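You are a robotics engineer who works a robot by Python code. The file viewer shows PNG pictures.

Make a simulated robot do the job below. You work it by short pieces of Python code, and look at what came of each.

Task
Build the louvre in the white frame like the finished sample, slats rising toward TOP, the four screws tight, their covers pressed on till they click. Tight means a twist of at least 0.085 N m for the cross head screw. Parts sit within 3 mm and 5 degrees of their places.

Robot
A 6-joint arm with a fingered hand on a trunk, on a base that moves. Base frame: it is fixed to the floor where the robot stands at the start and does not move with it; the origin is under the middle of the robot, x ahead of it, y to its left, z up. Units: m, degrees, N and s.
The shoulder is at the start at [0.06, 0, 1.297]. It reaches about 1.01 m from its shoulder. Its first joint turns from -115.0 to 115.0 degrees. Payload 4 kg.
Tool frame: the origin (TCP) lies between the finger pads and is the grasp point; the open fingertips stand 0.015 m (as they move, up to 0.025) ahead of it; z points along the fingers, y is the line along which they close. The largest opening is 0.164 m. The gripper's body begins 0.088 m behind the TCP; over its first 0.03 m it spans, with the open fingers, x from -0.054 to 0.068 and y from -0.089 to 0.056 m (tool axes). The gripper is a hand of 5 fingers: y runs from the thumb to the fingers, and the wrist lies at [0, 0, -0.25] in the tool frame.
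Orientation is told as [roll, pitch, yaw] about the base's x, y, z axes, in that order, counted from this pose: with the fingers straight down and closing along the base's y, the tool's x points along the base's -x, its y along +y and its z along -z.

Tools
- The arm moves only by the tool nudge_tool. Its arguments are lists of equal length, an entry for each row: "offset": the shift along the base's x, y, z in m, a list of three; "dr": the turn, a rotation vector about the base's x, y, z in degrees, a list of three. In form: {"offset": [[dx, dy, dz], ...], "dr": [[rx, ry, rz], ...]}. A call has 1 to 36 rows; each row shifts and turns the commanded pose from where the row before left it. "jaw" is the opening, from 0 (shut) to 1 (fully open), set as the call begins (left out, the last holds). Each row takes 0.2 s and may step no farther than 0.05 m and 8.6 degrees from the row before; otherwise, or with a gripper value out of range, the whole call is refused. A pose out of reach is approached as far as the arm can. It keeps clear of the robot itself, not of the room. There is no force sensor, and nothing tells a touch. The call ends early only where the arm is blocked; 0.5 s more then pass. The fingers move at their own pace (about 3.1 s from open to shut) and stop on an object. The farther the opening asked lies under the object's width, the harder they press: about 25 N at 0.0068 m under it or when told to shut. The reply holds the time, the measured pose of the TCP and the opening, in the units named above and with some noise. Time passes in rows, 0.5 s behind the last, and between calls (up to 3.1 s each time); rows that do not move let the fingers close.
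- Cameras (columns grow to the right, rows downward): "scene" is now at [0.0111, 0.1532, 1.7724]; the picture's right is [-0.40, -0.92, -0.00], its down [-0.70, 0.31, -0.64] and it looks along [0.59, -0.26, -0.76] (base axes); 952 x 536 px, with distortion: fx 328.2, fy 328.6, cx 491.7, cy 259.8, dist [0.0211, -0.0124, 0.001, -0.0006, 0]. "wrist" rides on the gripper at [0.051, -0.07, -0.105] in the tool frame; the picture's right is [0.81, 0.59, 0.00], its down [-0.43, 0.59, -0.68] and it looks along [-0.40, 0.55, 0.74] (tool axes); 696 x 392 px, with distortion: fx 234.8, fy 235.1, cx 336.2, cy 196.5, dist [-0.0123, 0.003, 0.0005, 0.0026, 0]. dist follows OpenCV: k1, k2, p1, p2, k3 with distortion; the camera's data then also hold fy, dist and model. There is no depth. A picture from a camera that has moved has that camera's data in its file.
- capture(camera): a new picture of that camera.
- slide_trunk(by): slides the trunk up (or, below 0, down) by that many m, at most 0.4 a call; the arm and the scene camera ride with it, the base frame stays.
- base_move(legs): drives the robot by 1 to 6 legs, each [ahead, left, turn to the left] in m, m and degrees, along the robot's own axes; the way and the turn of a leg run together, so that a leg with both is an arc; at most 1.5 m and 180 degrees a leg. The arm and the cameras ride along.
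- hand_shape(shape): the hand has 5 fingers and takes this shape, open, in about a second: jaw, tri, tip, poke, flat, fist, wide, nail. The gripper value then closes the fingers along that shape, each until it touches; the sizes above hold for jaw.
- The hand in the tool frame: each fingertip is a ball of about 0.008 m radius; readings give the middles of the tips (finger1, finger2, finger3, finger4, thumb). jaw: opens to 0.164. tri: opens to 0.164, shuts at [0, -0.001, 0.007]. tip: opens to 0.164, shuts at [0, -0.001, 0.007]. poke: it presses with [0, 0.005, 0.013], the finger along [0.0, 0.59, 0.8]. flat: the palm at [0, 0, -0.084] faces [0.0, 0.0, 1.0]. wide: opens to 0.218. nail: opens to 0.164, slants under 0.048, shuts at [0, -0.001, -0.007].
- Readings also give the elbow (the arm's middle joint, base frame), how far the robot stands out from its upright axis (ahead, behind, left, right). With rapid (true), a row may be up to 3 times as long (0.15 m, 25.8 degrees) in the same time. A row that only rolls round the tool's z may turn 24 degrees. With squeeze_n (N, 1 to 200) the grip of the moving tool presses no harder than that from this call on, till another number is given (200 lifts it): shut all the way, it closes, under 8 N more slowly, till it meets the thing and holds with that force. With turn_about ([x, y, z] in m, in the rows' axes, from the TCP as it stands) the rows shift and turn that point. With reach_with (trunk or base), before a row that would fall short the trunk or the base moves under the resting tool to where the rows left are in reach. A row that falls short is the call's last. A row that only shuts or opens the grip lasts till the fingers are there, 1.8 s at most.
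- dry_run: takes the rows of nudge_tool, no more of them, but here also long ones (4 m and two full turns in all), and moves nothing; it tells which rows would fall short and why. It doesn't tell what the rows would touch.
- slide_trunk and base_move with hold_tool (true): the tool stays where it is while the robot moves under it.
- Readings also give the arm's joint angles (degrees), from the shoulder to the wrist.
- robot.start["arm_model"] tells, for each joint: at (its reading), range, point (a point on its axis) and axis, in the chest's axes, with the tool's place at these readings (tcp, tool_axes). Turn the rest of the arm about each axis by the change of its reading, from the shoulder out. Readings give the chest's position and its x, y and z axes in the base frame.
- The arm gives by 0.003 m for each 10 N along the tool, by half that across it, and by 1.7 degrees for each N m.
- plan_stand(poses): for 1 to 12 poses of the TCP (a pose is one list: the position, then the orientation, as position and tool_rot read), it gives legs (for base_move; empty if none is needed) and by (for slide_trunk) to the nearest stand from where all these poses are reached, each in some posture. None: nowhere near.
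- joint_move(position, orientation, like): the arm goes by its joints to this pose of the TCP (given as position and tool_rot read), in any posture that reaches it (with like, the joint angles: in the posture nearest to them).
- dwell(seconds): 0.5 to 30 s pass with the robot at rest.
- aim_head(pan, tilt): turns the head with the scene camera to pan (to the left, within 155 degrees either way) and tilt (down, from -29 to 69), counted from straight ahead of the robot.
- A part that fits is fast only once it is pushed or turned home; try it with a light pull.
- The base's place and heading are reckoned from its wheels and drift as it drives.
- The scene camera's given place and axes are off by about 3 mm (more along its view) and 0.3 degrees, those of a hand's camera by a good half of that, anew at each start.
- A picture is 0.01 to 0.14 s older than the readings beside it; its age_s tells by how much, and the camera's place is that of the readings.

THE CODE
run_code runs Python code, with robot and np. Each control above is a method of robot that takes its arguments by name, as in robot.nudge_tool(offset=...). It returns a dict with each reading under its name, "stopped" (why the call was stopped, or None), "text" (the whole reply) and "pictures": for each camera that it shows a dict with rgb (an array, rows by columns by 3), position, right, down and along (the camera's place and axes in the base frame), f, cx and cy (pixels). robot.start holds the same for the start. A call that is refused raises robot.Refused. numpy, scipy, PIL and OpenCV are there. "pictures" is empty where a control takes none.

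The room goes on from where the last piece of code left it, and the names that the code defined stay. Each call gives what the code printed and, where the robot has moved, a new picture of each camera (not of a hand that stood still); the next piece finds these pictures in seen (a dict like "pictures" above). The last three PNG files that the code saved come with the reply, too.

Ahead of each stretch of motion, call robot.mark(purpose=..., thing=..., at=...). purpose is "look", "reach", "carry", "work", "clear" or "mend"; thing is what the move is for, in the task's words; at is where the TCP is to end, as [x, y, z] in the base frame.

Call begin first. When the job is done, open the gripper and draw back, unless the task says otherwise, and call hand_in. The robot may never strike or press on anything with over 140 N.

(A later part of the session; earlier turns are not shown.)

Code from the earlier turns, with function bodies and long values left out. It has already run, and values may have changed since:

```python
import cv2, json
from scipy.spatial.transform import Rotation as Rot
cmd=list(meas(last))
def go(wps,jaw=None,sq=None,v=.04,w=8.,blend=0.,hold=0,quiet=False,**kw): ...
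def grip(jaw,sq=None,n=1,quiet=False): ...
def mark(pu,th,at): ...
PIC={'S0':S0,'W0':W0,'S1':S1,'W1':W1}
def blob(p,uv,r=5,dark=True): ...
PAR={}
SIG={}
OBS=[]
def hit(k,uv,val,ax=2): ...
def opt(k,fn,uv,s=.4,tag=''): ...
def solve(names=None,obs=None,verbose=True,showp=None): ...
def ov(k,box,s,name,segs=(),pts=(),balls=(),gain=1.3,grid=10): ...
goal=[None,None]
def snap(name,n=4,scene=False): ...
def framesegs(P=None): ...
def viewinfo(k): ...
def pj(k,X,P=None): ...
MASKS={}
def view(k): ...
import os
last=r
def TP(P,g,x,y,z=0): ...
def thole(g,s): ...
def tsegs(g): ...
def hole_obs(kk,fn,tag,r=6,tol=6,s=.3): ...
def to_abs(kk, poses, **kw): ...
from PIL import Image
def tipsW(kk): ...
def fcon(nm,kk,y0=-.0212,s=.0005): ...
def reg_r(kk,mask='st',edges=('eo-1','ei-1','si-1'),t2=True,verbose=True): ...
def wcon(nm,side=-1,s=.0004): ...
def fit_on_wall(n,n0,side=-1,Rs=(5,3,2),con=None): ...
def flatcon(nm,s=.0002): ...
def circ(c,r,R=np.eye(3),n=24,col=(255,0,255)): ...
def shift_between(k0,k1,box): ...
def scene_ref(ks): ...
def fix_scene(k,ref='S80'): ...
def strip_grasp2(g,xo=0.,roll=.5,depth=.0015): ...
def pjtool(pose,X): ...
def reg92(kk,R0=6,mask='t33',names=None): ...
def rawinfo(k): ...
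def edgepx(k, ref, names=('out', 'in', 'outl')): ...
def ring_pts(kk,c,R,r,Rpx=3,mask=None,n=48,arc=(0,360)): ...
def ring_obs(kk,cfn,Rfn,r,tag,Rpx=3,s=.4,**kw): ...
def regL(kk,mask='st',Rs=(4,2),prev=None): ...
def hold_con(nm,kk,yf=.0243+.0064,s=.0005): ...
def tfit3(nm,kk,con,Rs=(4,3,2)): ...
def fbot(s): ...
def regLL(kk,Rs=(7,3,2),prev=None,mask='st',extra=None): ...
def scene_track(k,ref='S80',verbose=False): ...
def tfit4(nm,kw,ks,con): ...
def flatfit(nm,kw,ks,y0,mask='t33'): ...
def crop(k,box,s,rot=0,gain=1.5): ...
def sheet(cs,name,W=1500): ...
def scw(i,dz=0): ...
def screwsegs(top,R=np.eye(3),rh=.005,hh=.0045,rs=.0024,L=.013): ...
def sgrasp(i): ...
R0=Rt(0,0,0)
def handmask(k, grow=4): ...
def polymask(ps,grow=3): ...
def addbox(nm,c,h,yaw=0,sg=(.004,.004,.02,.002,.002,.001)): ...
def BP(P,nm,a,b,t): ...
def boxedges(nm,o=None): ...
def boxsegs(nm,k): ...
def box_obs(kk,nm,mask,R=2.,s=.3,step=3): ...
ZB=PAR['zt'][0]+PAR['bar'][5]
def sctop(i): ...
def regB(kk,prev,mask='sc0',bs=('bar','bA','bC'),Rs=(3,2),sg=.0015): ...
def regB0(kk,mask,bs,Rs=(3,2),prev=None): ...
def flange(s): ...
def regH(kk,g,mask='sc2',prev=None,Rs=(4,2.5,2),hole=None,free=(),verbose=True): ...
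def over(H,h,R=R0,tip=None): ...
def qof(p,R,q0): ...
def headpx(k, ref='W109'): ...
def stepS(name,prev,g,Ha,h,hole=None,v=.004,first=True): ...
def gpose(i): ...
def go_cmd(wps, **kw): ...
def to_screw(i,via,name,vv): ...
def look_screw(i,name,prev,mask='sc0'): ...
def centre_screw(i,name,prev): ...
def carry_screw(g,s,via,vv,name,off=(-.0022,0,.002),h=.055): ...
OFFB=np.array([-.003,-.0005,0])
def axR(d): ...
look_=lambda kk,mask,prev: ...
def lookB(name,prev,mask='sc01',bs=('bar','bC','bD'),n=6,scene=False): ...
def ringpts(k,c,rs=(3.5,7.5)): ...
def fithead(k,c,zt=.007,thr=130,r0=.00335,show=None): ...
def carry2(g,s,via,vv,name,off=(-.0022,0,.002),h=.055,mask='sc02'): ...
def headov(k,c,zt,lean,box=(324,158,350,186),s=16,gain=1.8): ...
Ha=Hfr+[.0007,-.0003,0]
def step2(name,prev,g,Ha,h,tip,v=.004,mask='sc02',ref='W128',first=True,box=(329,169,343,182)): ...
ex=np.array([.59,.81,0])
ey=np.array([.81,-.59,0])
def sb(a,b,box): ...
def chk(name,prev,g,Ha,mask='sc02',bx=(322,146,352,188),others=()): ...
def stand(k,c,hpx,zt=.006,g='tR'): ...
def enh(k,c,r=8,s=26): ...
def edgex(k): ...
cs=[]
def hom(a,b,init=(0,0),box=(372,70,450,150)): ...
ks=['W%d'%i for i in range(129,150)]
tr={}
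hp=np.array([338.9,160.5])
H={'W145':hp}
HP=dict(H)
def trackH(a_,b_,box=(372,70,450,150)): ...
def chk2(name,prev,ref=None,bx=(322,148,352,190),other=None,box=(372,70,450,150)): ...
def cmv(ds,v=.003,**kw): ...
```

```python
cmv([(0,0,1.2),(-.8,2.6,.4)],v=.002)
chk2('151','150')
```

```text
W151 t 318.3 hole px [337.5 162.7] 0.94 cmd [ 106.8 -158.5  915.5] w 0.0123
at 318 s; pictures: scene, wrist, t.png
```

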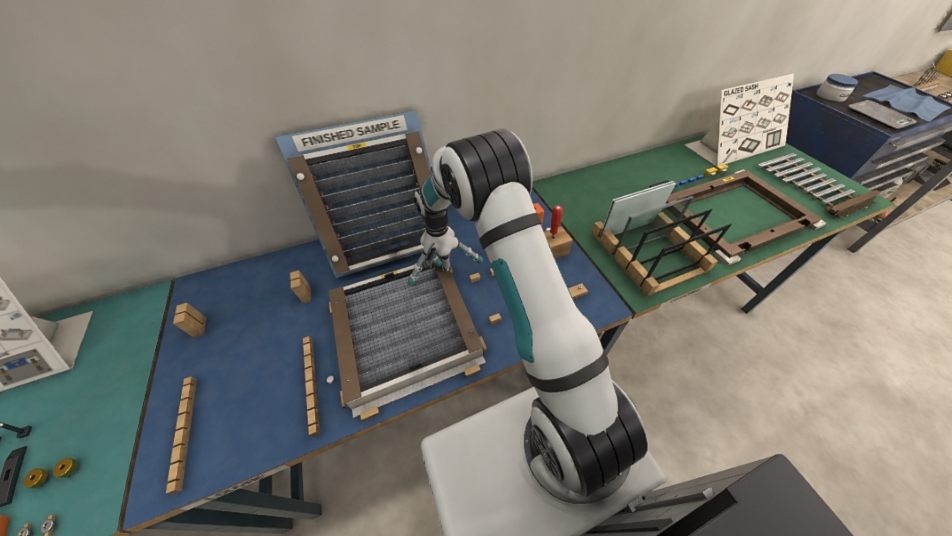

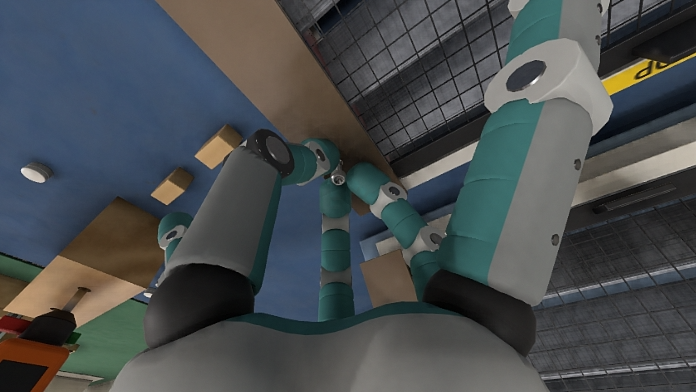

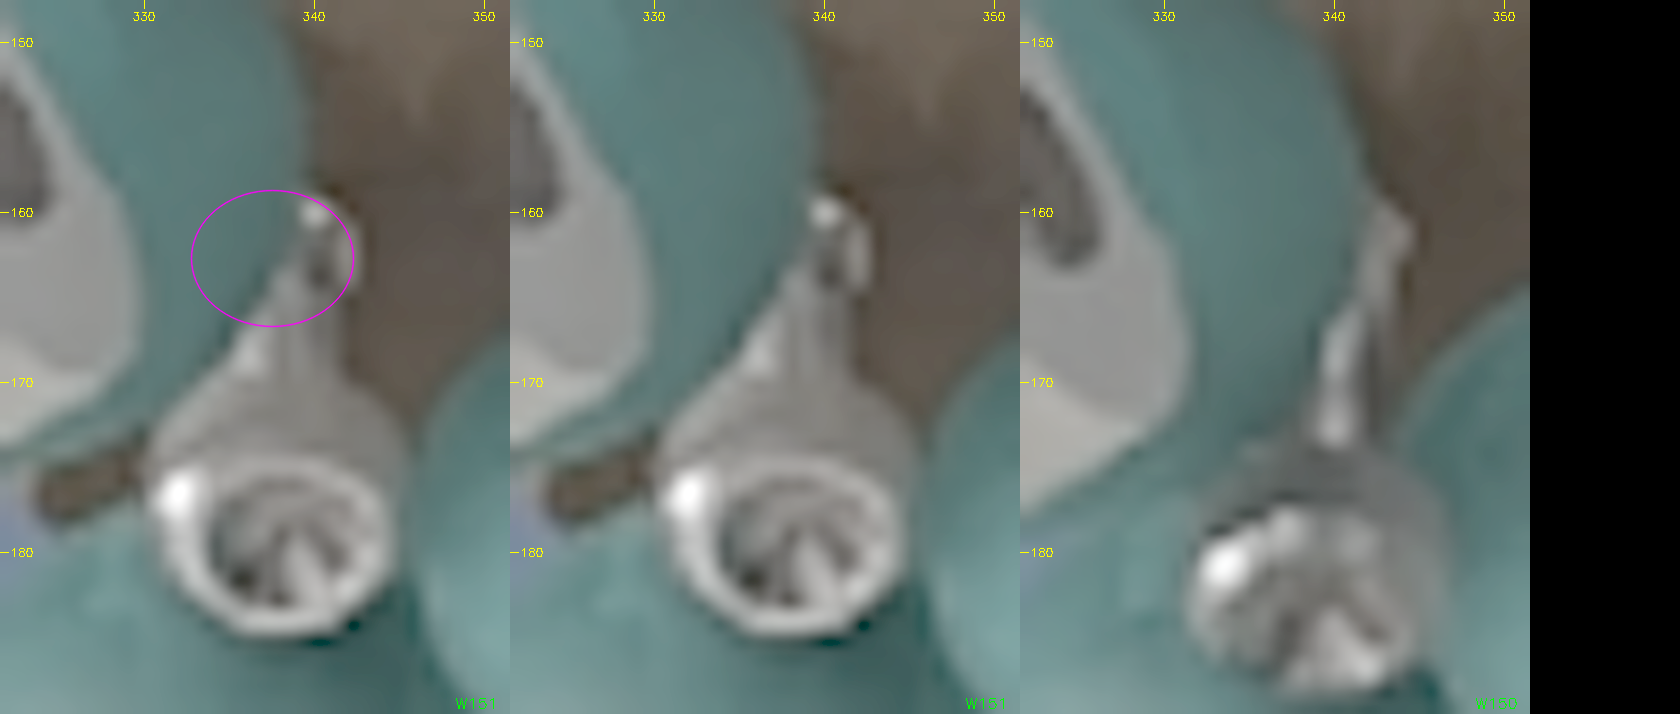

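```python
def hp_(k,s=3):
    A=cv2.cvtColor(PIC[k]['rgb'],cv2.COLOR_RGB2GRAY).astype(np.float32);A=np.log(A+12);A=cv2.GaussianBlur(A,(0,0),.7);return A-cv2.GaussianBlur(A,(0,0),s)
def relreg(ref,kk,patches,init=None,verbose=False,sr=.15):
    # pose of kk from patches of ref; patches: (x,y,half,z)
    view(kk)
    if init is not None: PAR['v'+kk]=PAR['v'+init].copy()
    A,Bq=hp_(ref),hp_(kk);v0=PAR['v'+kk].copy();SIG['v'+kk]=(v0,np.r_[[.002]*3,np.radians([sr]*3)])
    for it,S in enumerate((5,2,1)):
        OBS[:]=[o for o in OBS if o[1]!=kk];n=0;rs=[]
        for x,y,h,z in patches:
            gx,gy=np.meshgrid(np.arange(-h-S,h+S+1),np.arange(-h-S,h+S+1));X0=hit(ref,(x,y),z)
            c=pj(kk,np.array([X0,hit(ref,(x+h,y),z),hit(ref,(x,y+h),z)]));J=np.c_[c[1]-c[0],c[2]-c[0]]/h
            mx=(c[0,0]+J[0,0]*gx+J[0,1]*gy).astype(np.float32);my=(c[0,1]+J[1,0]*gx+J[1,1]*gy).astype(np.float32)
            if mx.min()<0 or my.min()<0 or mx.max()>695 or my.max()>391: continue
            Wp=cv2.remap(Bq,mx,my,cv2.INTER_CUBIC);Tm=A[y-h:y+h+1,x-h:x+h+1].copy();r=cv2.matchTemplate(Wp,Tm,cv2.TM_CCOEFF_NORMED);j,i=np.unravel_index(r.argmax(),r.shape)
            try: cc,M=cv2.findTransformECC(Tm,Wp,np.array([[1,0,i],[0,1,j]],np.float32),cv2.MOTION_TRANSLATION,(3,60,1e-6),None,1)
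            except Exception: continue
            d=M[:,2]-S
            if cc<.7 or np.abs(d).max()>S+.7: continue
            opt(kk,(lambda X:lambda P:X)(X0),c[0]+J@d,.15,'pt');n+=1;rs.append((x,y,round(cc,2),np.round(d,2).tolist()))
        solve(['v'+kk],[o for o in OBS if o[1]==kk],verbose=False)
    if verbose: print(kk,n,rs)
    rms=np.sqrt(np.mean([np.sum(np.square(r[3])) for r in rs]));return viewinfo(kk)+(n,round(float(rms),2))
PFR=[(388,108,13,.894),(412,128,12,.894),(405,62,14,.894),(365,45,14,.894),(440,25,14,.894),(445,85,12,.894),(330,18,12,.894),(398,172,8,.895),(420,165,9,.895),(215,146,20,.86),(170,186,18,.86),(34,172,16,.854),(80,292,10,.918),(645,70,14,.895),(116,200,10,.848)]
ref='W151';Hr=hit(ref,(337.9,162.4),PAR['tR'][2]);Fr=Hr-.00065*ex
for k in('W145','W144','W142','W140','W136','W133','W150'):
    p,R,n,rms=relreg(ref,k,PFR,verbose=k=='W145');print(k,n,rms,'hole px',np.round(pj(k,Hr)[0],1),'trk',np.round(HP[k],1),'h',round((p[2]-Hr[2])*1e3,1),'reg-cmd',np.round((p-PIC[k]['cmd'][0])*1e3,1),'hole in tool',np.round(R.T@(Hr-p)*1e3,1))
p,R=viewinfo(ref);print('ref',np.round(R.T@(Hr-p)*1e3,1),np.round((p-PIC[ref]['cmd'][0])*1e3,1))
for Hh in(.0155,.016,.0165): d=hit(ref,(338,179.6),Hr[2]+Hh)-Hr;print(Hh,round(d@ex*1e3,2),round(d@ey*1e3,2))
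fithead(ref,(338,179.6),.002,thr=80);
```

```text
W145 13 [(388, 108, 0.92, [-0.05000000074505806, -0.029999999329447746]), (412, 128, 0.94, [-0.05000000074505806, 0.07000000029802322]), (405, 62, 0.97, [-0.009999999776482582, 0.05999999865889549]), (365, 45, 0.93, [-0.009999999776482582, -0.009999999776482582]), (440, 25, 0.96, [0.07999999821186066, -0.029999999329447746]), (445, 85, 0.95, [0.029999999329447746, -0.019999999552965164]), (330, 18, 0.97, [-0.07999999821186066, -0.11999999731779099]), (398, 172, 0.94, [0.07999999821186066, 0.3799999952316284]), (170, 186, 0.99, [0.05000000074505806, -0.07999999821186066]), (34, 172, 0.99, [0.009999999776482582, 0.07000000029802322]), (80, 292, 0.99, [0.03999999910593033, 0.10999999940395355]), (645, 70, 0.99, [-0.09000000357627869, 0.0]), (116, 200, 0.97, [-0.009999999776482582, -0.11999999731779099])]
W145 13 0.14 hole px [338.7 160.2] trk [338.9 160.5] h 20.1 reg-cmd [-1.1 -1.2 -0.8] hole in tool [ 2.  -0.6 20.1]
W144 14 0.26 hole px [337.7 156.8] trk [338.1 157.3] h 22.8 reg-cmd [-0.1 -1.1 -2.2] hole in tool [ 1.9 -1.6 22.8]
W142 15 0.4 hole px [337.6 161.8] trk [337.9 162. ] h 20.7 reg-cmd [-0.7 -0.8 -2.4] hole in tool [ 0.4  0.3 20.7]
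W140 13 0.11 hole px [337.7 163.8] trk [338.  164.1] h 17.7 reg-cmd [-0.  -1.2 -2.3] hole in tool [ 0.8 -0.1 17.7]
W136 13 0.11 hole px [337.4 162.5] trk [337.5 162.9] h 17.5 reg-cmd [-0.4 -0.8 -1.7] hole in tool [ 1.3 -1.1 17.5]
W133 14 0.25 hole px [338.4 159.1] trk [339.  159.6] h 24.0 reg-cmd [-0.4 -1.  -2.1] hole in tool [ 0.8  0.7 24. ]
W150 15 0.34 hole px [339.1 161.4] trk [338.5 161.9] h 15.1 reg-cmd [ 0.  -1.   0.1] hole in tool [ 3.5 -2.6 15.1]
ref [ 2.1 -1.7 16.2] [-0.  -2.1 -0.3]
0.0155 -0.1 1.11
0.016 -0.11 0.7
0.0165 -0.12 0.29
W151 35 px [337.7 179.4] lean u,v deg [-6.9  1.1] +- [2.4 2.2] r 3.2 rms 0.264
at 318 s; pictures: none, as the robot has not moved
```

```python
def chk3(name,prev,ref,Hr,Fr,patches,bx=(322,148,352,190),other=None,H=.01575):
    kk='W'+name;snap(name,12);p,R,n,rms=relreg(ref,kk,patches,init='W'+prev)
    d=(p-viewinfo('W'+prev)[0])*1e3
    print(kk,'t',last['clock'],n,rms,'hole px',np.round(pj(kk,Hr)[0],1),'hole in tool',np.round(R.T@(Hr-p)*1e3,2),'moved u,v,z',np.round(d,2),'ex,ey',round(d@ex,2),round(d@ey,2),'reg-cmd',np.round((p-cmd[0])*1e3,1),'w',last['gripper_width'])
    ov(kk,bx,17,'a.png',segs=circ(Hr,.0031)+circ(Fr+[0,0,H],.00325,col=(0,255,0)),grid=5,gain=2.2)
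    sheet([np.array(Image.open('a.png')),crop(kk,bx,17,gain=2.2),crop(other or 'W'+prev,bx,17,gain=2.2)],'t.png',1680);os.remove('a.png');return p,R
cmv([(0,.7,2.),(0,0,4.8)],v=.003)
snap('152',8)
p,R=chk3('152','151','W151',Hr,Fr,PFR)
```

```text
W152 t 319.4 14 0.21 hole px [336.5 159.3] hole in tool [ 0.67 -1.33 21.36] moved u,v,z [-0.41  1.38  5.11] ex,ey 0.88 -1.15 reg-cmd [-0.4 -1.4 -2. ] w 0.0118
at 319 s; pictures: scene, wrist, t.png
```

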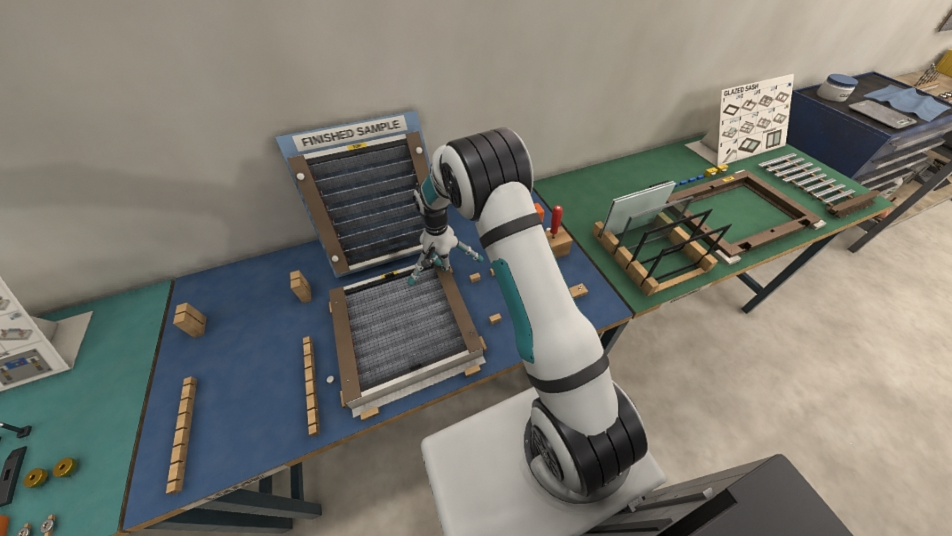

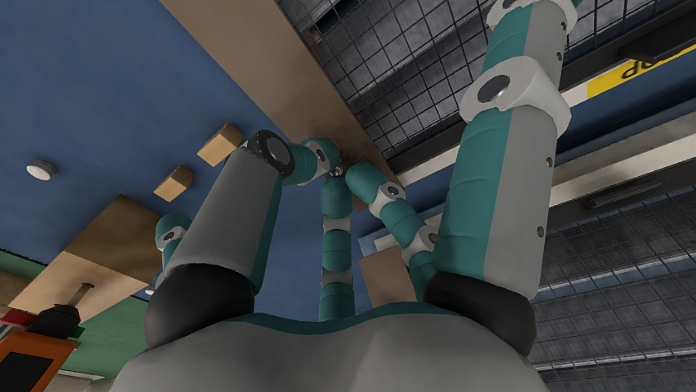

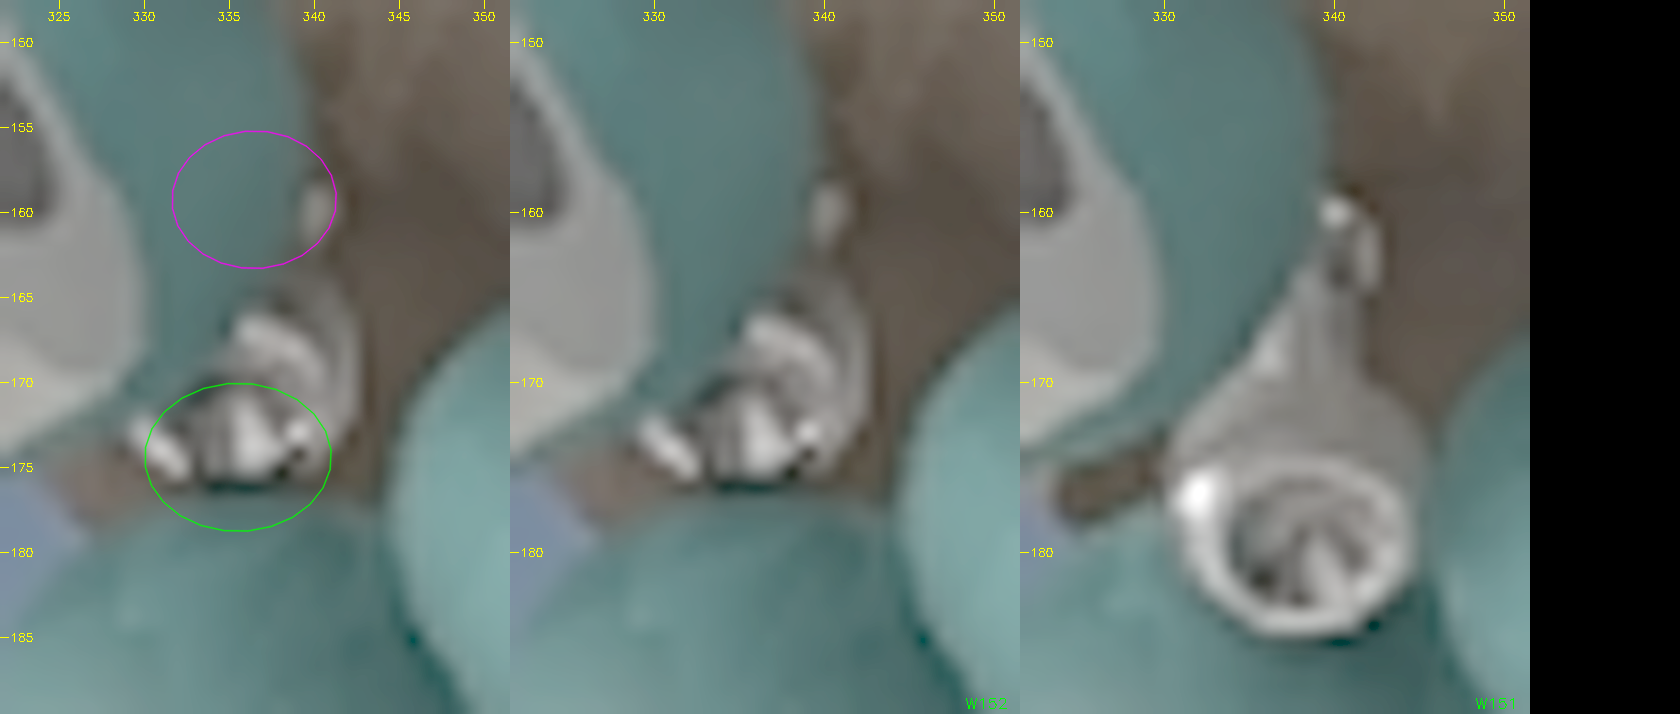

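```python
def to_screw2(i,via,name,vv,up=.02):
    g=gpose(i)-.0017*ex+[0,-.0004,.0006];c=cmd[0].copy()
    mark('clear','screw',c+[0,0,up]);go_cmd([(c+[0,0,up*.5],R0)],v=.012,jaw=.15,sq=10) if False else None
    mark('reach','screw',g)
    wps=[(c+[0,0,up],R0)]+via+[(g+OFFB+[.004,.012,.05],R0),(g+OFFB+[0,0,.025],R0),(g+OFFB+[0,0,.004],R0)]
    go_cmd(wps,v=[.012]+vv+[.025,.012],jaw=.15,sq=10,blend=.7,hold=1)
    p,R=lookB(name,'W121',mask='sc0',n=8);kk='W'+name
    print('head in tool',np.round(R.T@(sctop(i)+[0,-.0004,.0006]-p)*1e3,1))
    ov(kk,(270,110,420,225),8,'w.png',segs=sum([screwsegs(sctop(j)+[0,-.0004,.0006],rh=.0047,hh=.0037,rs=.0025,L=.012) for j in range(i,4)],[])+boxsegs('bar',kk),grid=10,gain=1.3)
to_screw2(2,[(np.array([.07,-.205,.96]),R0)],'153',[.035,.048])
```

```text
vW153 [ 1.2  0.2  0.8 -0.3 -0.4  6.4] +- [0.3 0.3 0.2 1.5 1.4 1. ]
W153 bbar 0.9/0.0 | W153 bbar 0.5/0.1 | W153 bbD -1.2/0.1 | W153 bbD -0.6/0.1
W153 t 323.3 p [-0.1114 -0.4774  0.8864] reg-cmd [ 0.9  0.7 -0. ] rot [ 0.31  0.04 -0.23] w 0.0251 [[12.3, 15.8, 6.8], [-11.3, 15.5, 6.8], [-0.4, -20.7, 6.1]]
head in tool [ 0.4  2.9 10.6]
at 323 s; pictures: scene, wrist, w.png
```

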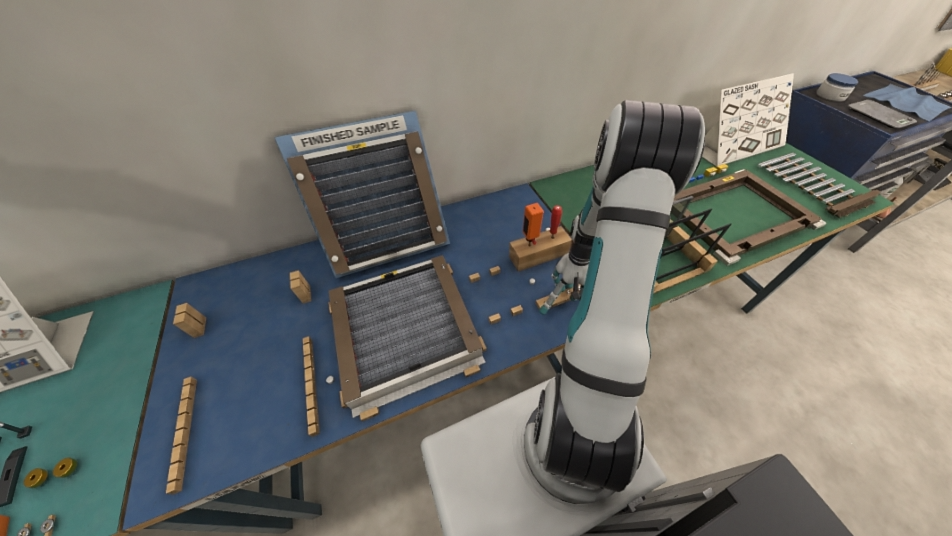

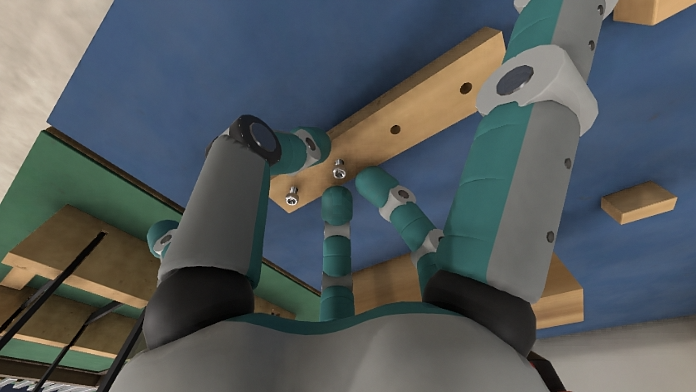

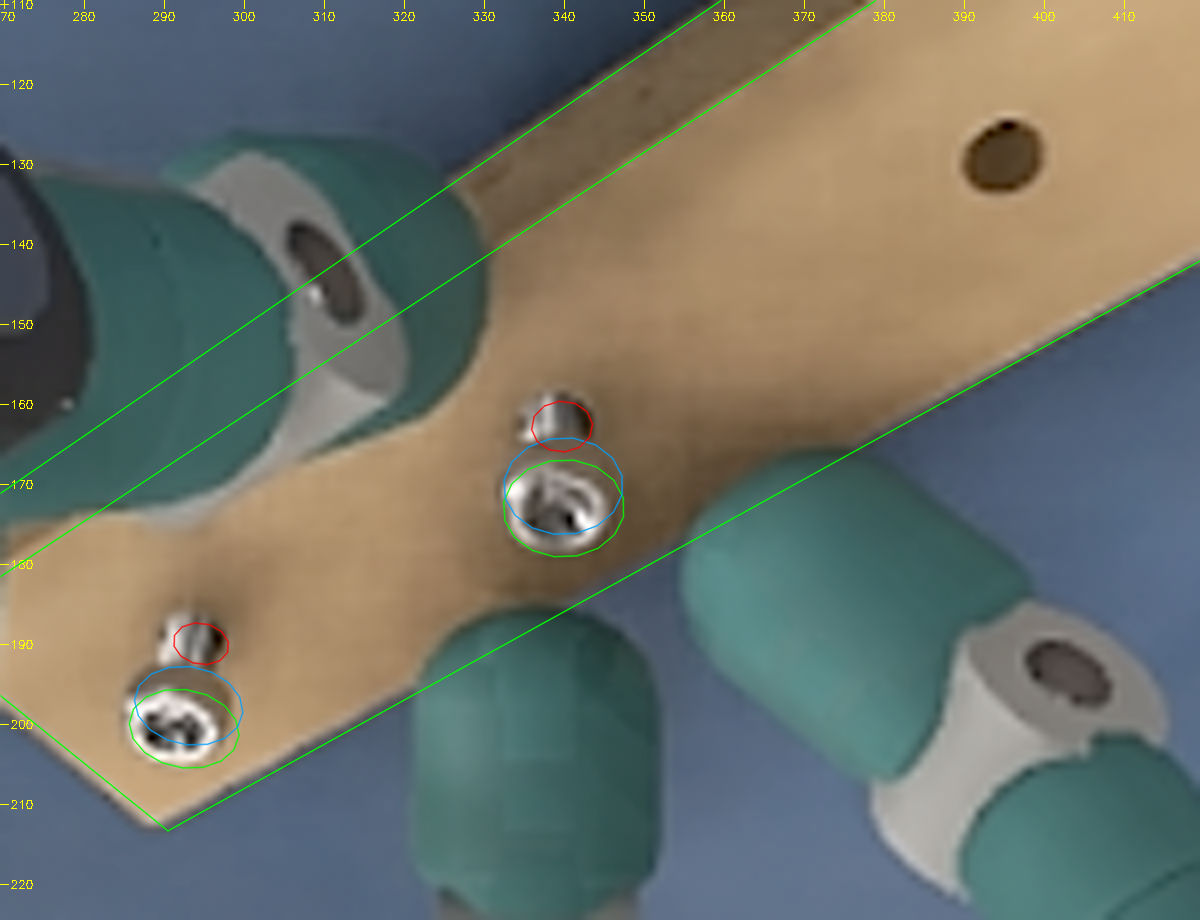

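```python
def barhole(j): return lambda P:np.r_[BP(P,'bar',0,(.06-.04*j)/P['bar'][4],1)[:2]+[0,-.0004],ZB]
def regB2(kk,i,heads,mask='sc0',prev='W121'):
    view(kk);OBS[:]=[o for o in OBS if o[1]!=kk];PAR['v'+kk]=PAR['v'+prev].copy();SIG['v'+kk]=(PAR['vW121'].copy(),np.r_[[.0015]*3,np.radians([.12]*3)])
    for R_ in(4,2.5):
        OBS[:]=[o for o in OBS if o[1]!=kk]
        box_obs(kk,'bar',MASKS[mask],R=R_,s=.4)
        for j in range(i):
            uv=pj(kk,barhole(j)(PAR))[0]
            if not MASKS[mask][int(uv[1]),int(uv[0])] or uv[0]<475: hole_obs(kk,barhole(j),'bh',8,6,.15)
        for j,uv in heads.items(): opt(kk,(lambda j:lambda P:barhole(j)(P)+[0,0,.012])(j),np.array(uv),.3,'head')
        solve(['v'+kk],[o for o in OBS if o[1]==kk],verbose=R_<3)
    p,R=viewinfo(kk);print(kk,np.round(p,4),'reg-cmd',np.round((p-PIC[kk]['cmd'][0])*1e3,1),'h',round((p[2]-ZB)*1e3,1),'rot',np.round(Rot.from_matrix(R@R0.T).as_rotvec(degrees=True),2),'hole in tool',np.round(R.T@(barhole(i)(PAR)-p)*1e3,1));return p,R
C,n,r,P=fithead('W153',(338.9,173.2),.0106)
p,R=regB2('W153',2,{2:pj('W153',C)[0],3:(291.5,200.6)})
print(np.round(rawinfo('W153')[0],4),[(k,round((viewinfo(k)[0][2]-rawinfo(k)[0][2])*1e3,1)) for k in('W103','W104','W115','W116','W121','W122','W124','W125','W153')])
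```

```text
W153 28 px [338.8 173.3] lean u,v deg [-4.1 -5.2] +- [1.9 2.2] r 3.35 rms 0.174
vW153 [ 1.3  0.5  1.3  0.1  2.8 -0.9] +- [0.3 0.3 0.2 1.8 1.8 1.2]
W153 bbar 0.7/0.0
W153 [-0.1107 -0.4772  0.8863] reg-cmd [ 1.7  0.8 -0.2] h 22.5 rot [0.21 0.15 0.2 ] hole in tool [ 0.2  2.2 22.5]
[-0.1128 -0.4779  0.8869] [('W103', np.float64(1.6)), ('W104', np.float64(0.8)), ('W115', np.float64(-0.2)), ('W116', np.float64(1.1)), ('W121', np.float64(2.1)), ('W122', np.float64(0.6)), ('W124', np.float64(-0.2)), ('W125', np.float64(-0.2)), ('W153', np.float64(-0.6))]
at 323 s; pictures: none, as the robot has not moved
```

```python
cmv([(1.1,-.3,-3.9)],v=.006,jaw=.1,sq=10)
snap('154',6)
grip(.04,2,4,quiet=True)
snap('155',10);print(last['gripper_width'],last['fingertips'])
C,n,r,P=fithead('W154',(338.3,176),.0067) if view('W154') is None else None
view('W155');fithead('W155',(336,176),.0067,thr=100)
sheet([crop(k,(322,150,352,188),18,gain=1.6) for k in('W153','W154','W155')],'t.png',1680)
```

```text
0.0103 [[0.1051, -0.0337, -0.0038], [0.0069, 0.0083, 0.0059], [-0.007, 0.0094, 0.0057], [-0.105, -0.0339, -0.0036], [0.0001, -0.0115, 0.0065]]
W154 28 px [338.1 176. ] lean u,v deg [-1.4  1.1] +- [1.7 2. ] r 3.25 rms 0.196
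W155 23 px [336.7 174.6] lean u,v deg [-11.8  13. ] +- [7.  6.8] r 2.91 rms 0.23
at 326 s; pictures: scene, wrist, t.png
```

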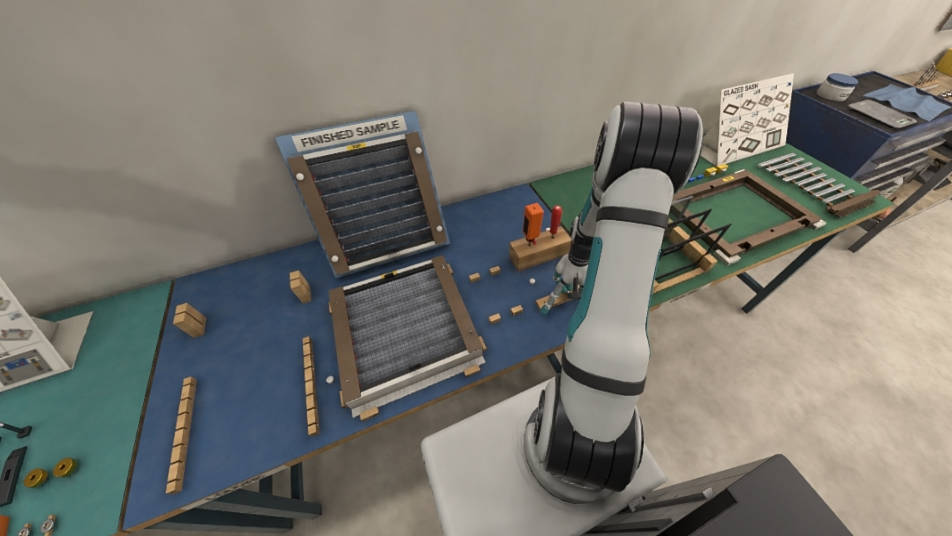

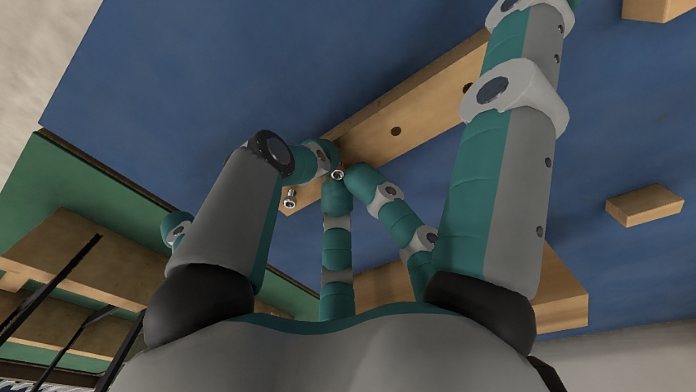

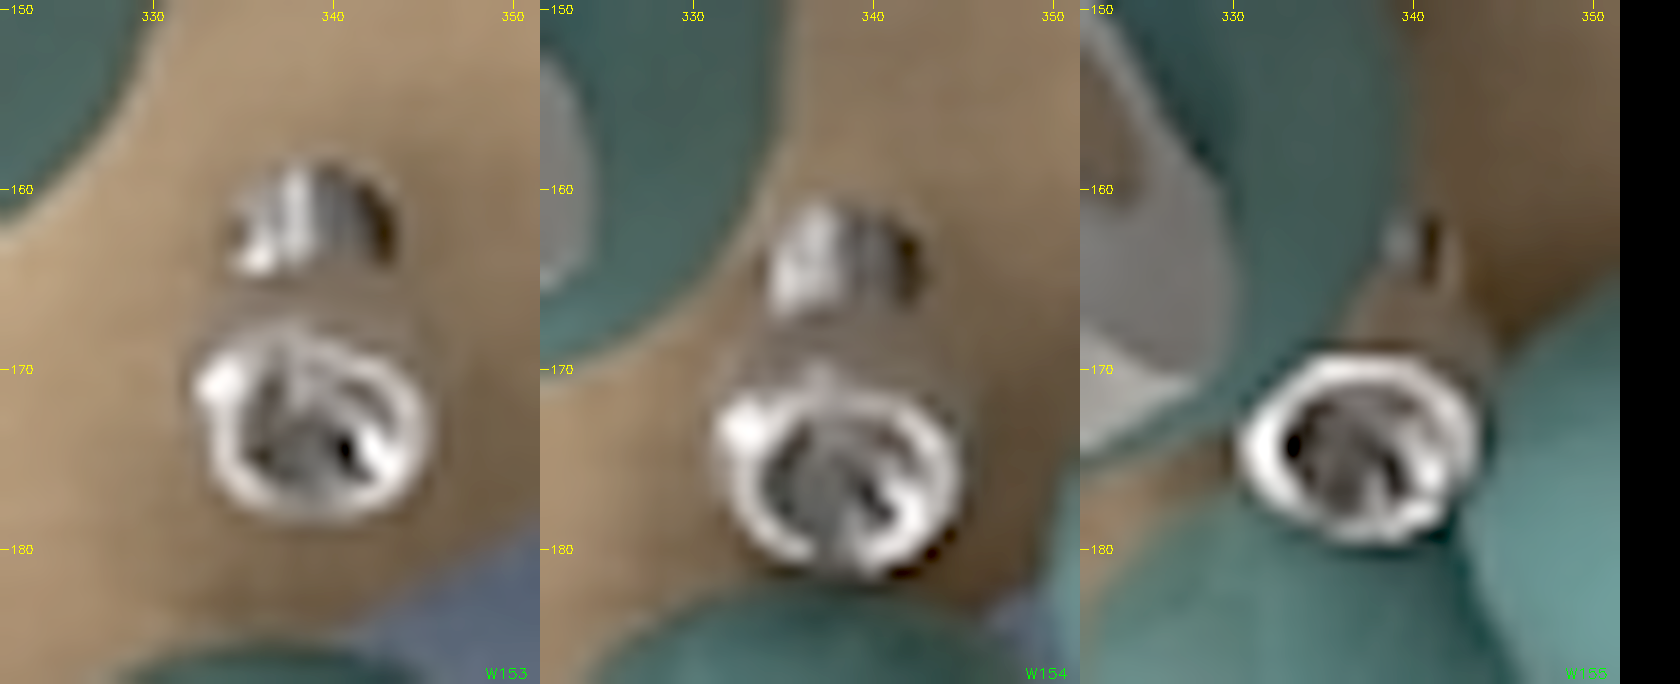

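```python
for k in('W154','W155'):
    b=blob(PIC[k],blob(PIC[k],(395.5,131),8),8);print(k,np.round(b,2))
mark('carry','screw',cmd[0]+[0,0,.012])
cmv([(0,0,12)],v=.007)
snap('156',12);view('W156');print(last['gripper_width'],sb('W155','W156',(329,168,344,181)));fithead('W156',(336.8,174.3),.0067,thr=100)
sheet([crop(k,(322,146,352,186),18,gain=1.8) for k in('W154','W155','W156')],'t.png',1680)
```

```text
W154 [395.67 130.87]
W155 [395.47 130.85]
0.0103 [-0.07 -0.07]
W156 34 px [337.1 174.4] lean u,v deg [-1.5  4.9] +- [1.7 2.1] r 3.14 rms 0.203
at 327 s; pictures: scene, wrist, t.png
```

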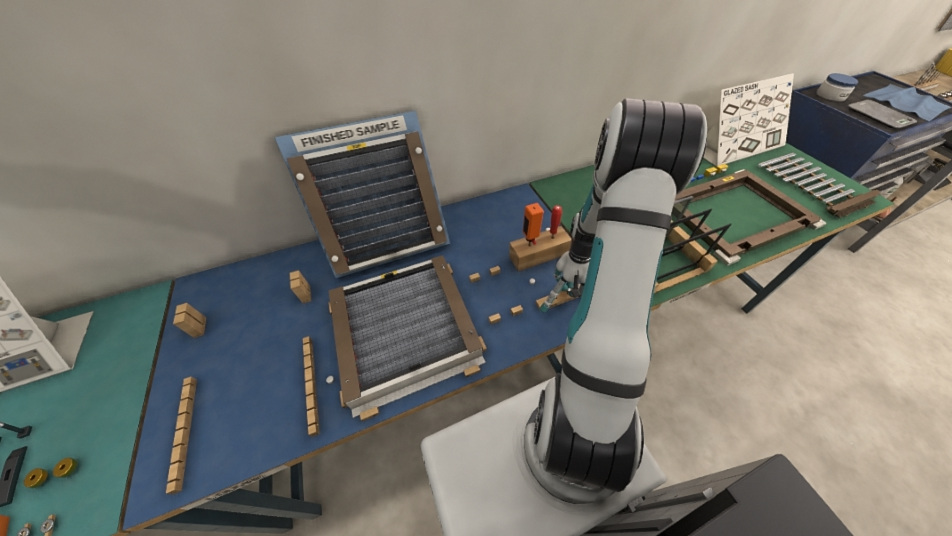

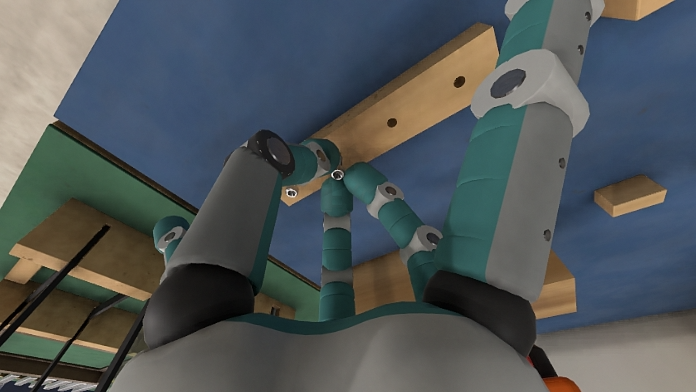

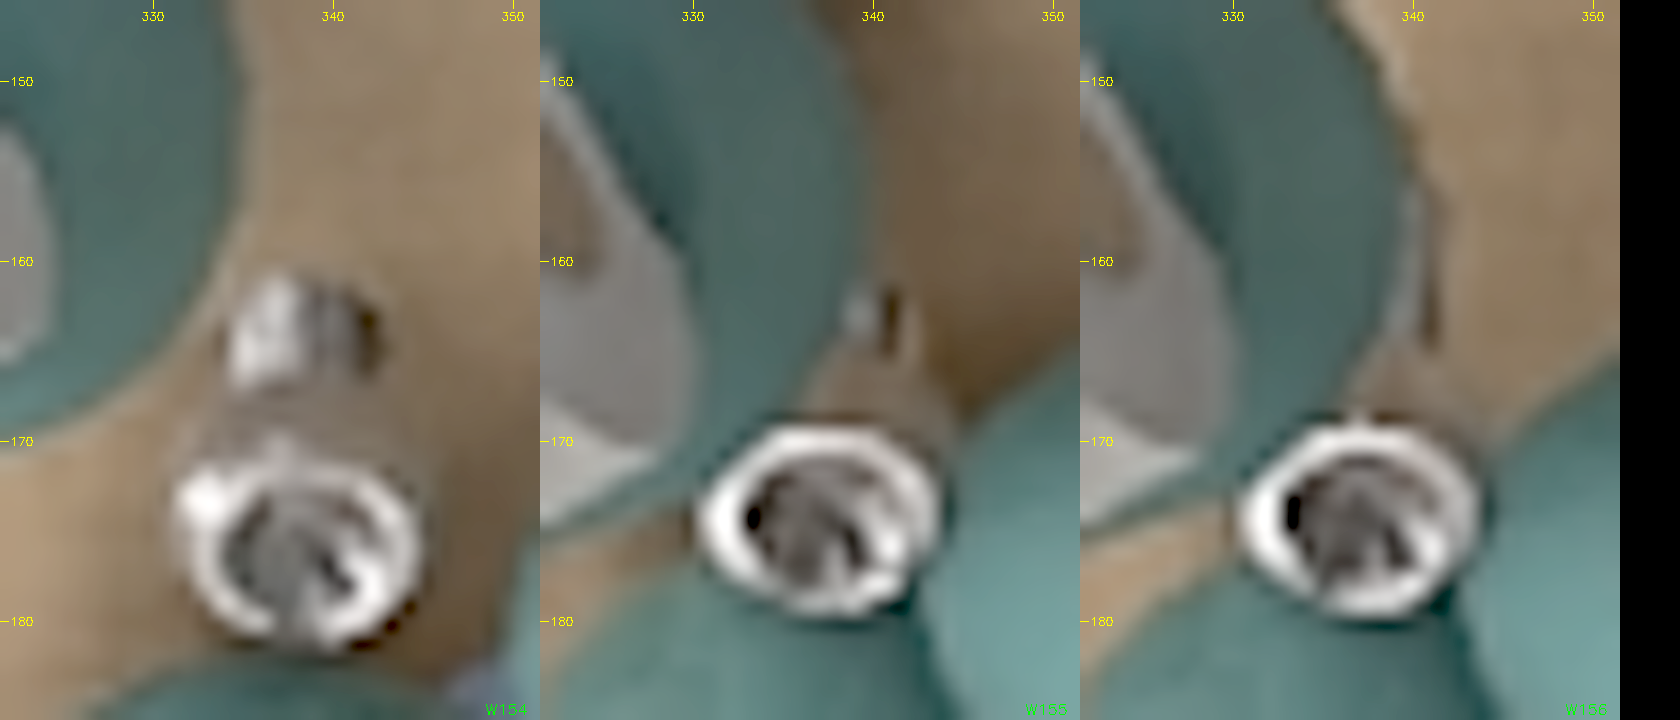

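```python
Hs=carry2('tL',1,[(np.array([-.113,-.42,.952]),R0),(np.array([-.133,.11,.962]),R0)],[.035,.048,.025],'157',off=(-.001,.001,.002))
k='W157';b=pj(k,thole('tL',1)(PAR))[0];x,y=int(round(b[0])),int(round(b[1]));print('x0',x-7,'y0',y-6);print(PIC[k]['rgb'][y-6:y+7,x-7:x+8,2])
```

```text
vW157 [ 0.4 -0.   1.1 -2.   0.1 -0.4] +- [0.4 0.5 0.4 1.7 2.  1.4]

[('ttLin', 4), ('ttLout', 14), ('ttLf', 14), ('@eo-1', 14), ('@ei-1', 14), ('@eo1', 7), ('@ei1', 14)]
W157 t 331.4 reg-cmd [-0.2  0.7 -1.9] reg-raw [ 1.  -0.3 -0.7] blob [341.8 139.7] hole [-117.8  158.     3.8] model [-119.6  158.3    3.8] in tool [ 1.   5.  55.1] 0.0101
x0 334 y0 132
[[57 57 56 56 57 55 56 55 55 56 56 55 55 56 56]
 [58 58 57 57 56 56 57 57 57 57 56 54 54 53 54]
 [58 58 57 57 58 60 57 54 53 60 59 57 52 52 53]
 [59 58 58 58 58 56 58 53 53 60 68 63 53 52 52]
 [59 59 58 60 44 57 64 55 54 63 69 61 56 53 53]
 [59 59 58 58 40 56 57 52 53 57 51 35 56 53 51]
 [58 59 57 56 47 57 58 54 53 53 49 38 56 52 50]
 [58 56 58 57 36 42 46 58 58 49 38 31 56 51 50]
 [59 59 60 60 40 30 20 20 21 21 25 37 53 51 50]
 [61 58 59 60 57 43 30 21 24 26 39 53 54 52 51]
 [63 58 59 58 58 61 60 48 47 56 59 55 52 52 50]
 [59 61 59 57 57 57 58 56 58 56 54 52 52 51 50]
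 [46 60 63 58 56 56 56 53 53 52 53 52 52 51 51]]
at 331 s; pictures: scene, wrist, w.png, t.png
```

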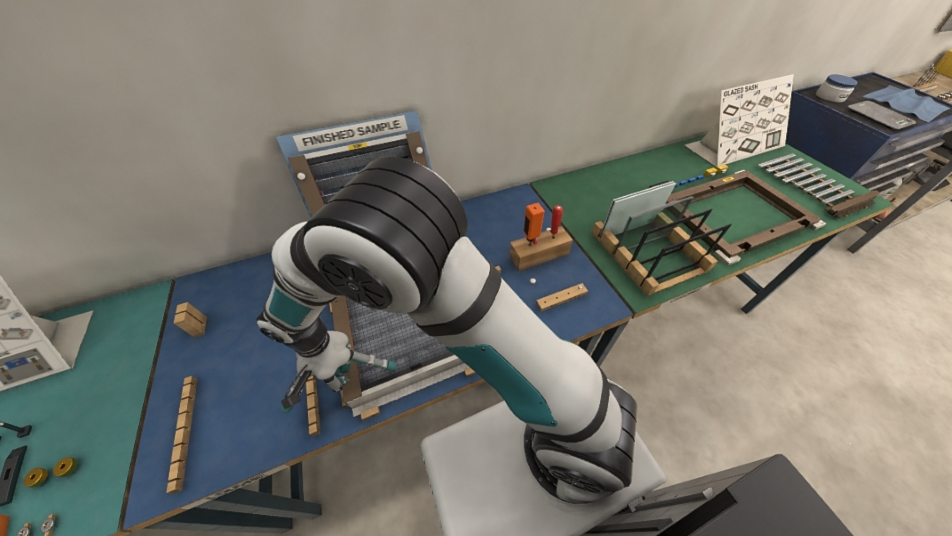

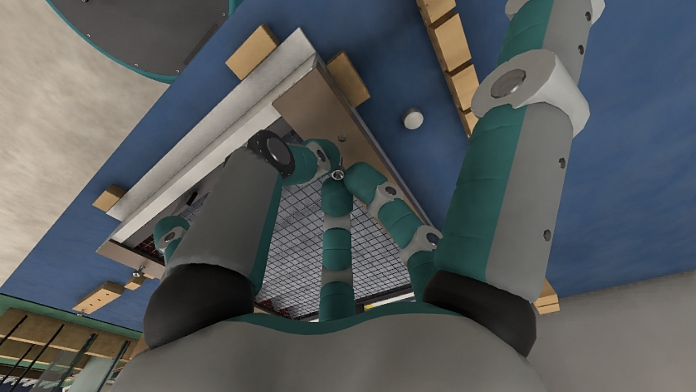

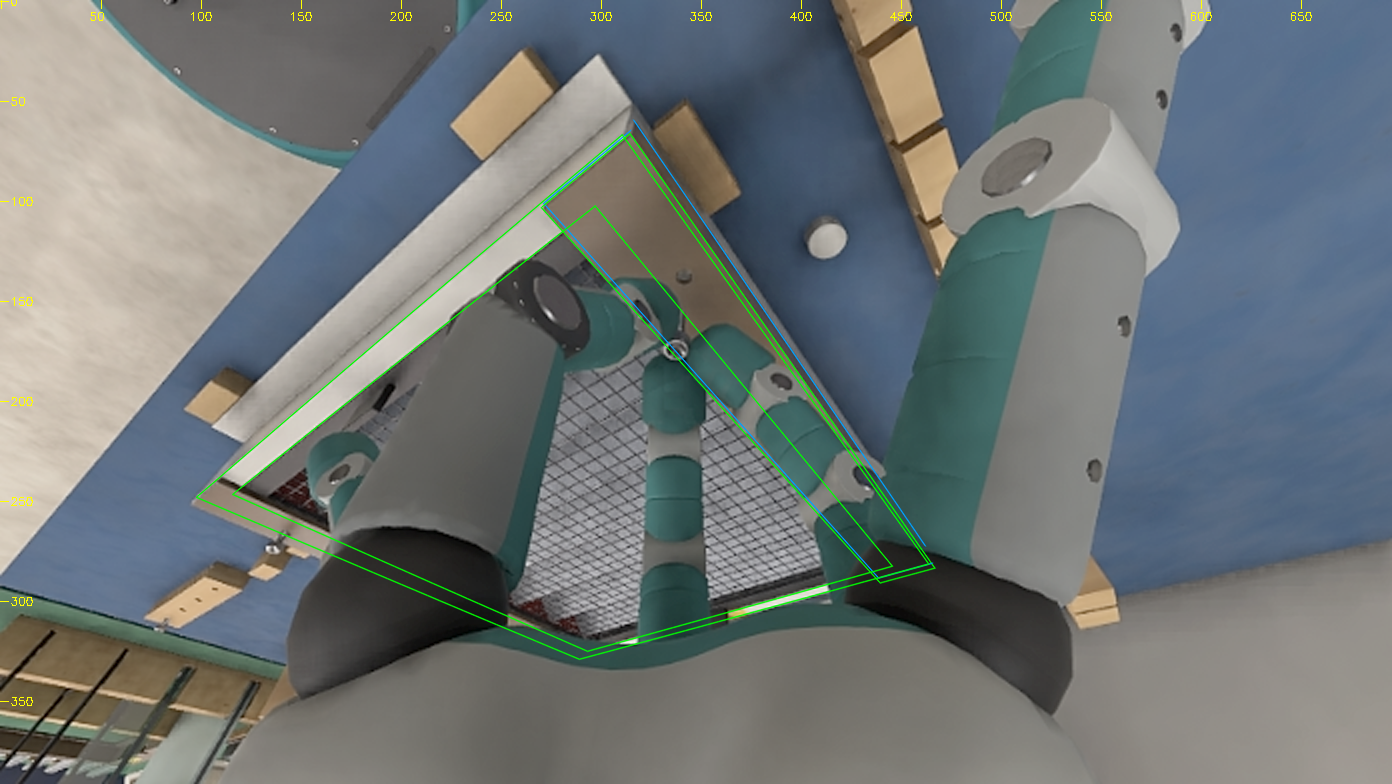

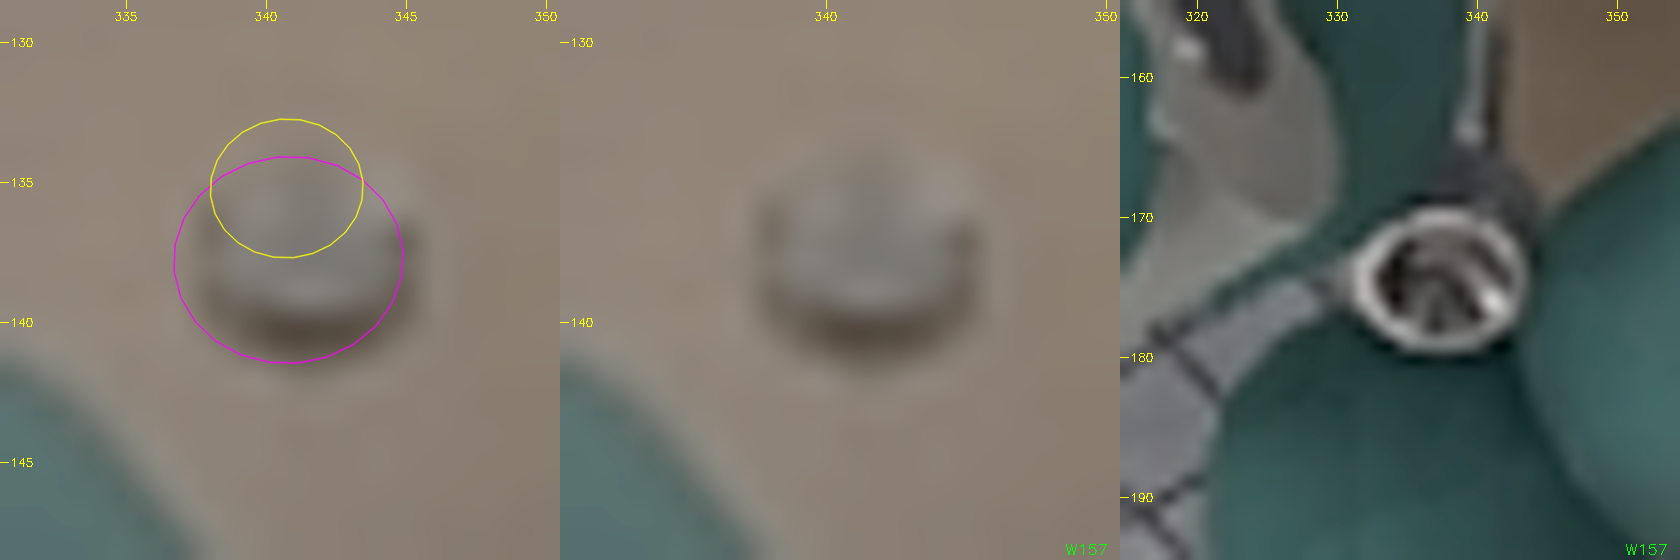

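```python
Ha=hit('W157',(341.5,137.9),PAR['tL'][2]);print(np.round((Ha-thole('tL',1)(PAR))*1e3,2))
p,R=viewinfo('W157');Xt=hit('W157',(338.2,156.7),p[2]-.0264);TIP2=R.T@(Xt-p);print(np.round(TIP2*1e3,2));TIP2[2]=0
def step3(name,prev,g,Ha,h,tip,v=.004,first=True,bx=(322,142,352,184),tz=.0264,mask='sc02'):
    kk='W'+name;p,R=viewinfo('W'+prev);t=over(Ha,h,R,tip)
    w=[(np.r_[t[:2],p[2]+.35*(t[2]-p[2])],R)] if first and np.linalg.norm(t[:2]-p[:2])>.0004 else []
    to_abs('W'+prev,w+[(t,R)],v=v,w=3.)
    snap(name,12);p,R=regH(kk,g,mask,prev='W'+prev,Rs=(3,2),verbose=False)
    print(kk,'reg-cmd',np.round((p-PIC[kk]['cmd'][0])*1e3,1),'rot',np.round(Rot.from_matrix(R@R0.T).as_rotvec(degrees=True),2),'hole in tool',np.round(R.T@(Ha-p)*1e3,1),'px',np.round(pj(kk,Ha)[0],1),'head',sb('W'+prev,kk,(330,168,344,181)),last['gripper_width'],[(o[5],len(o[3])) for o in OBS if o[1]==kk])
    ov(kk,bx,17,'a.png',segs=circ(Ha,.0031)+circ(p+R@(tip+[0,0,tz]),.0025,col=(255,0,0)),grid=5,gain=2.2)
    sheet([np.array(Image.open('a.png')),crop(kk,bx,17,gain=2.2),crop('W'+prev,bx,17,gain=2.2)],'t.png',1680);os.remove('a.png')
step3('158','157','tL',Ha,.0295,TIP2,v=.011)
```

```text
[0.36 0.39 0.  ]
[ 0.81  0.42 26.4 ]
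t 332.5 p [-0.129   0.1595  0.9311] off mm [1.3 0.  2.9] deg [ 0.03  0.07 -0.01] w 0.0101 stop None
W158 reg-cmd [ 2.1  0.7 -0.9] rot [0.   0.04 0.05] hole in tool [ 0.8 -2.  30.5] px [336.1 150.9] head [0.41 0.18] 0.0101 [('ttLin', 7), ('ttLout', 14), ('ttLf', 14), ('@eo-1', 14), ('@ei-1', 14)]
at 333 s; pictures: scene, wrist, t.png
```

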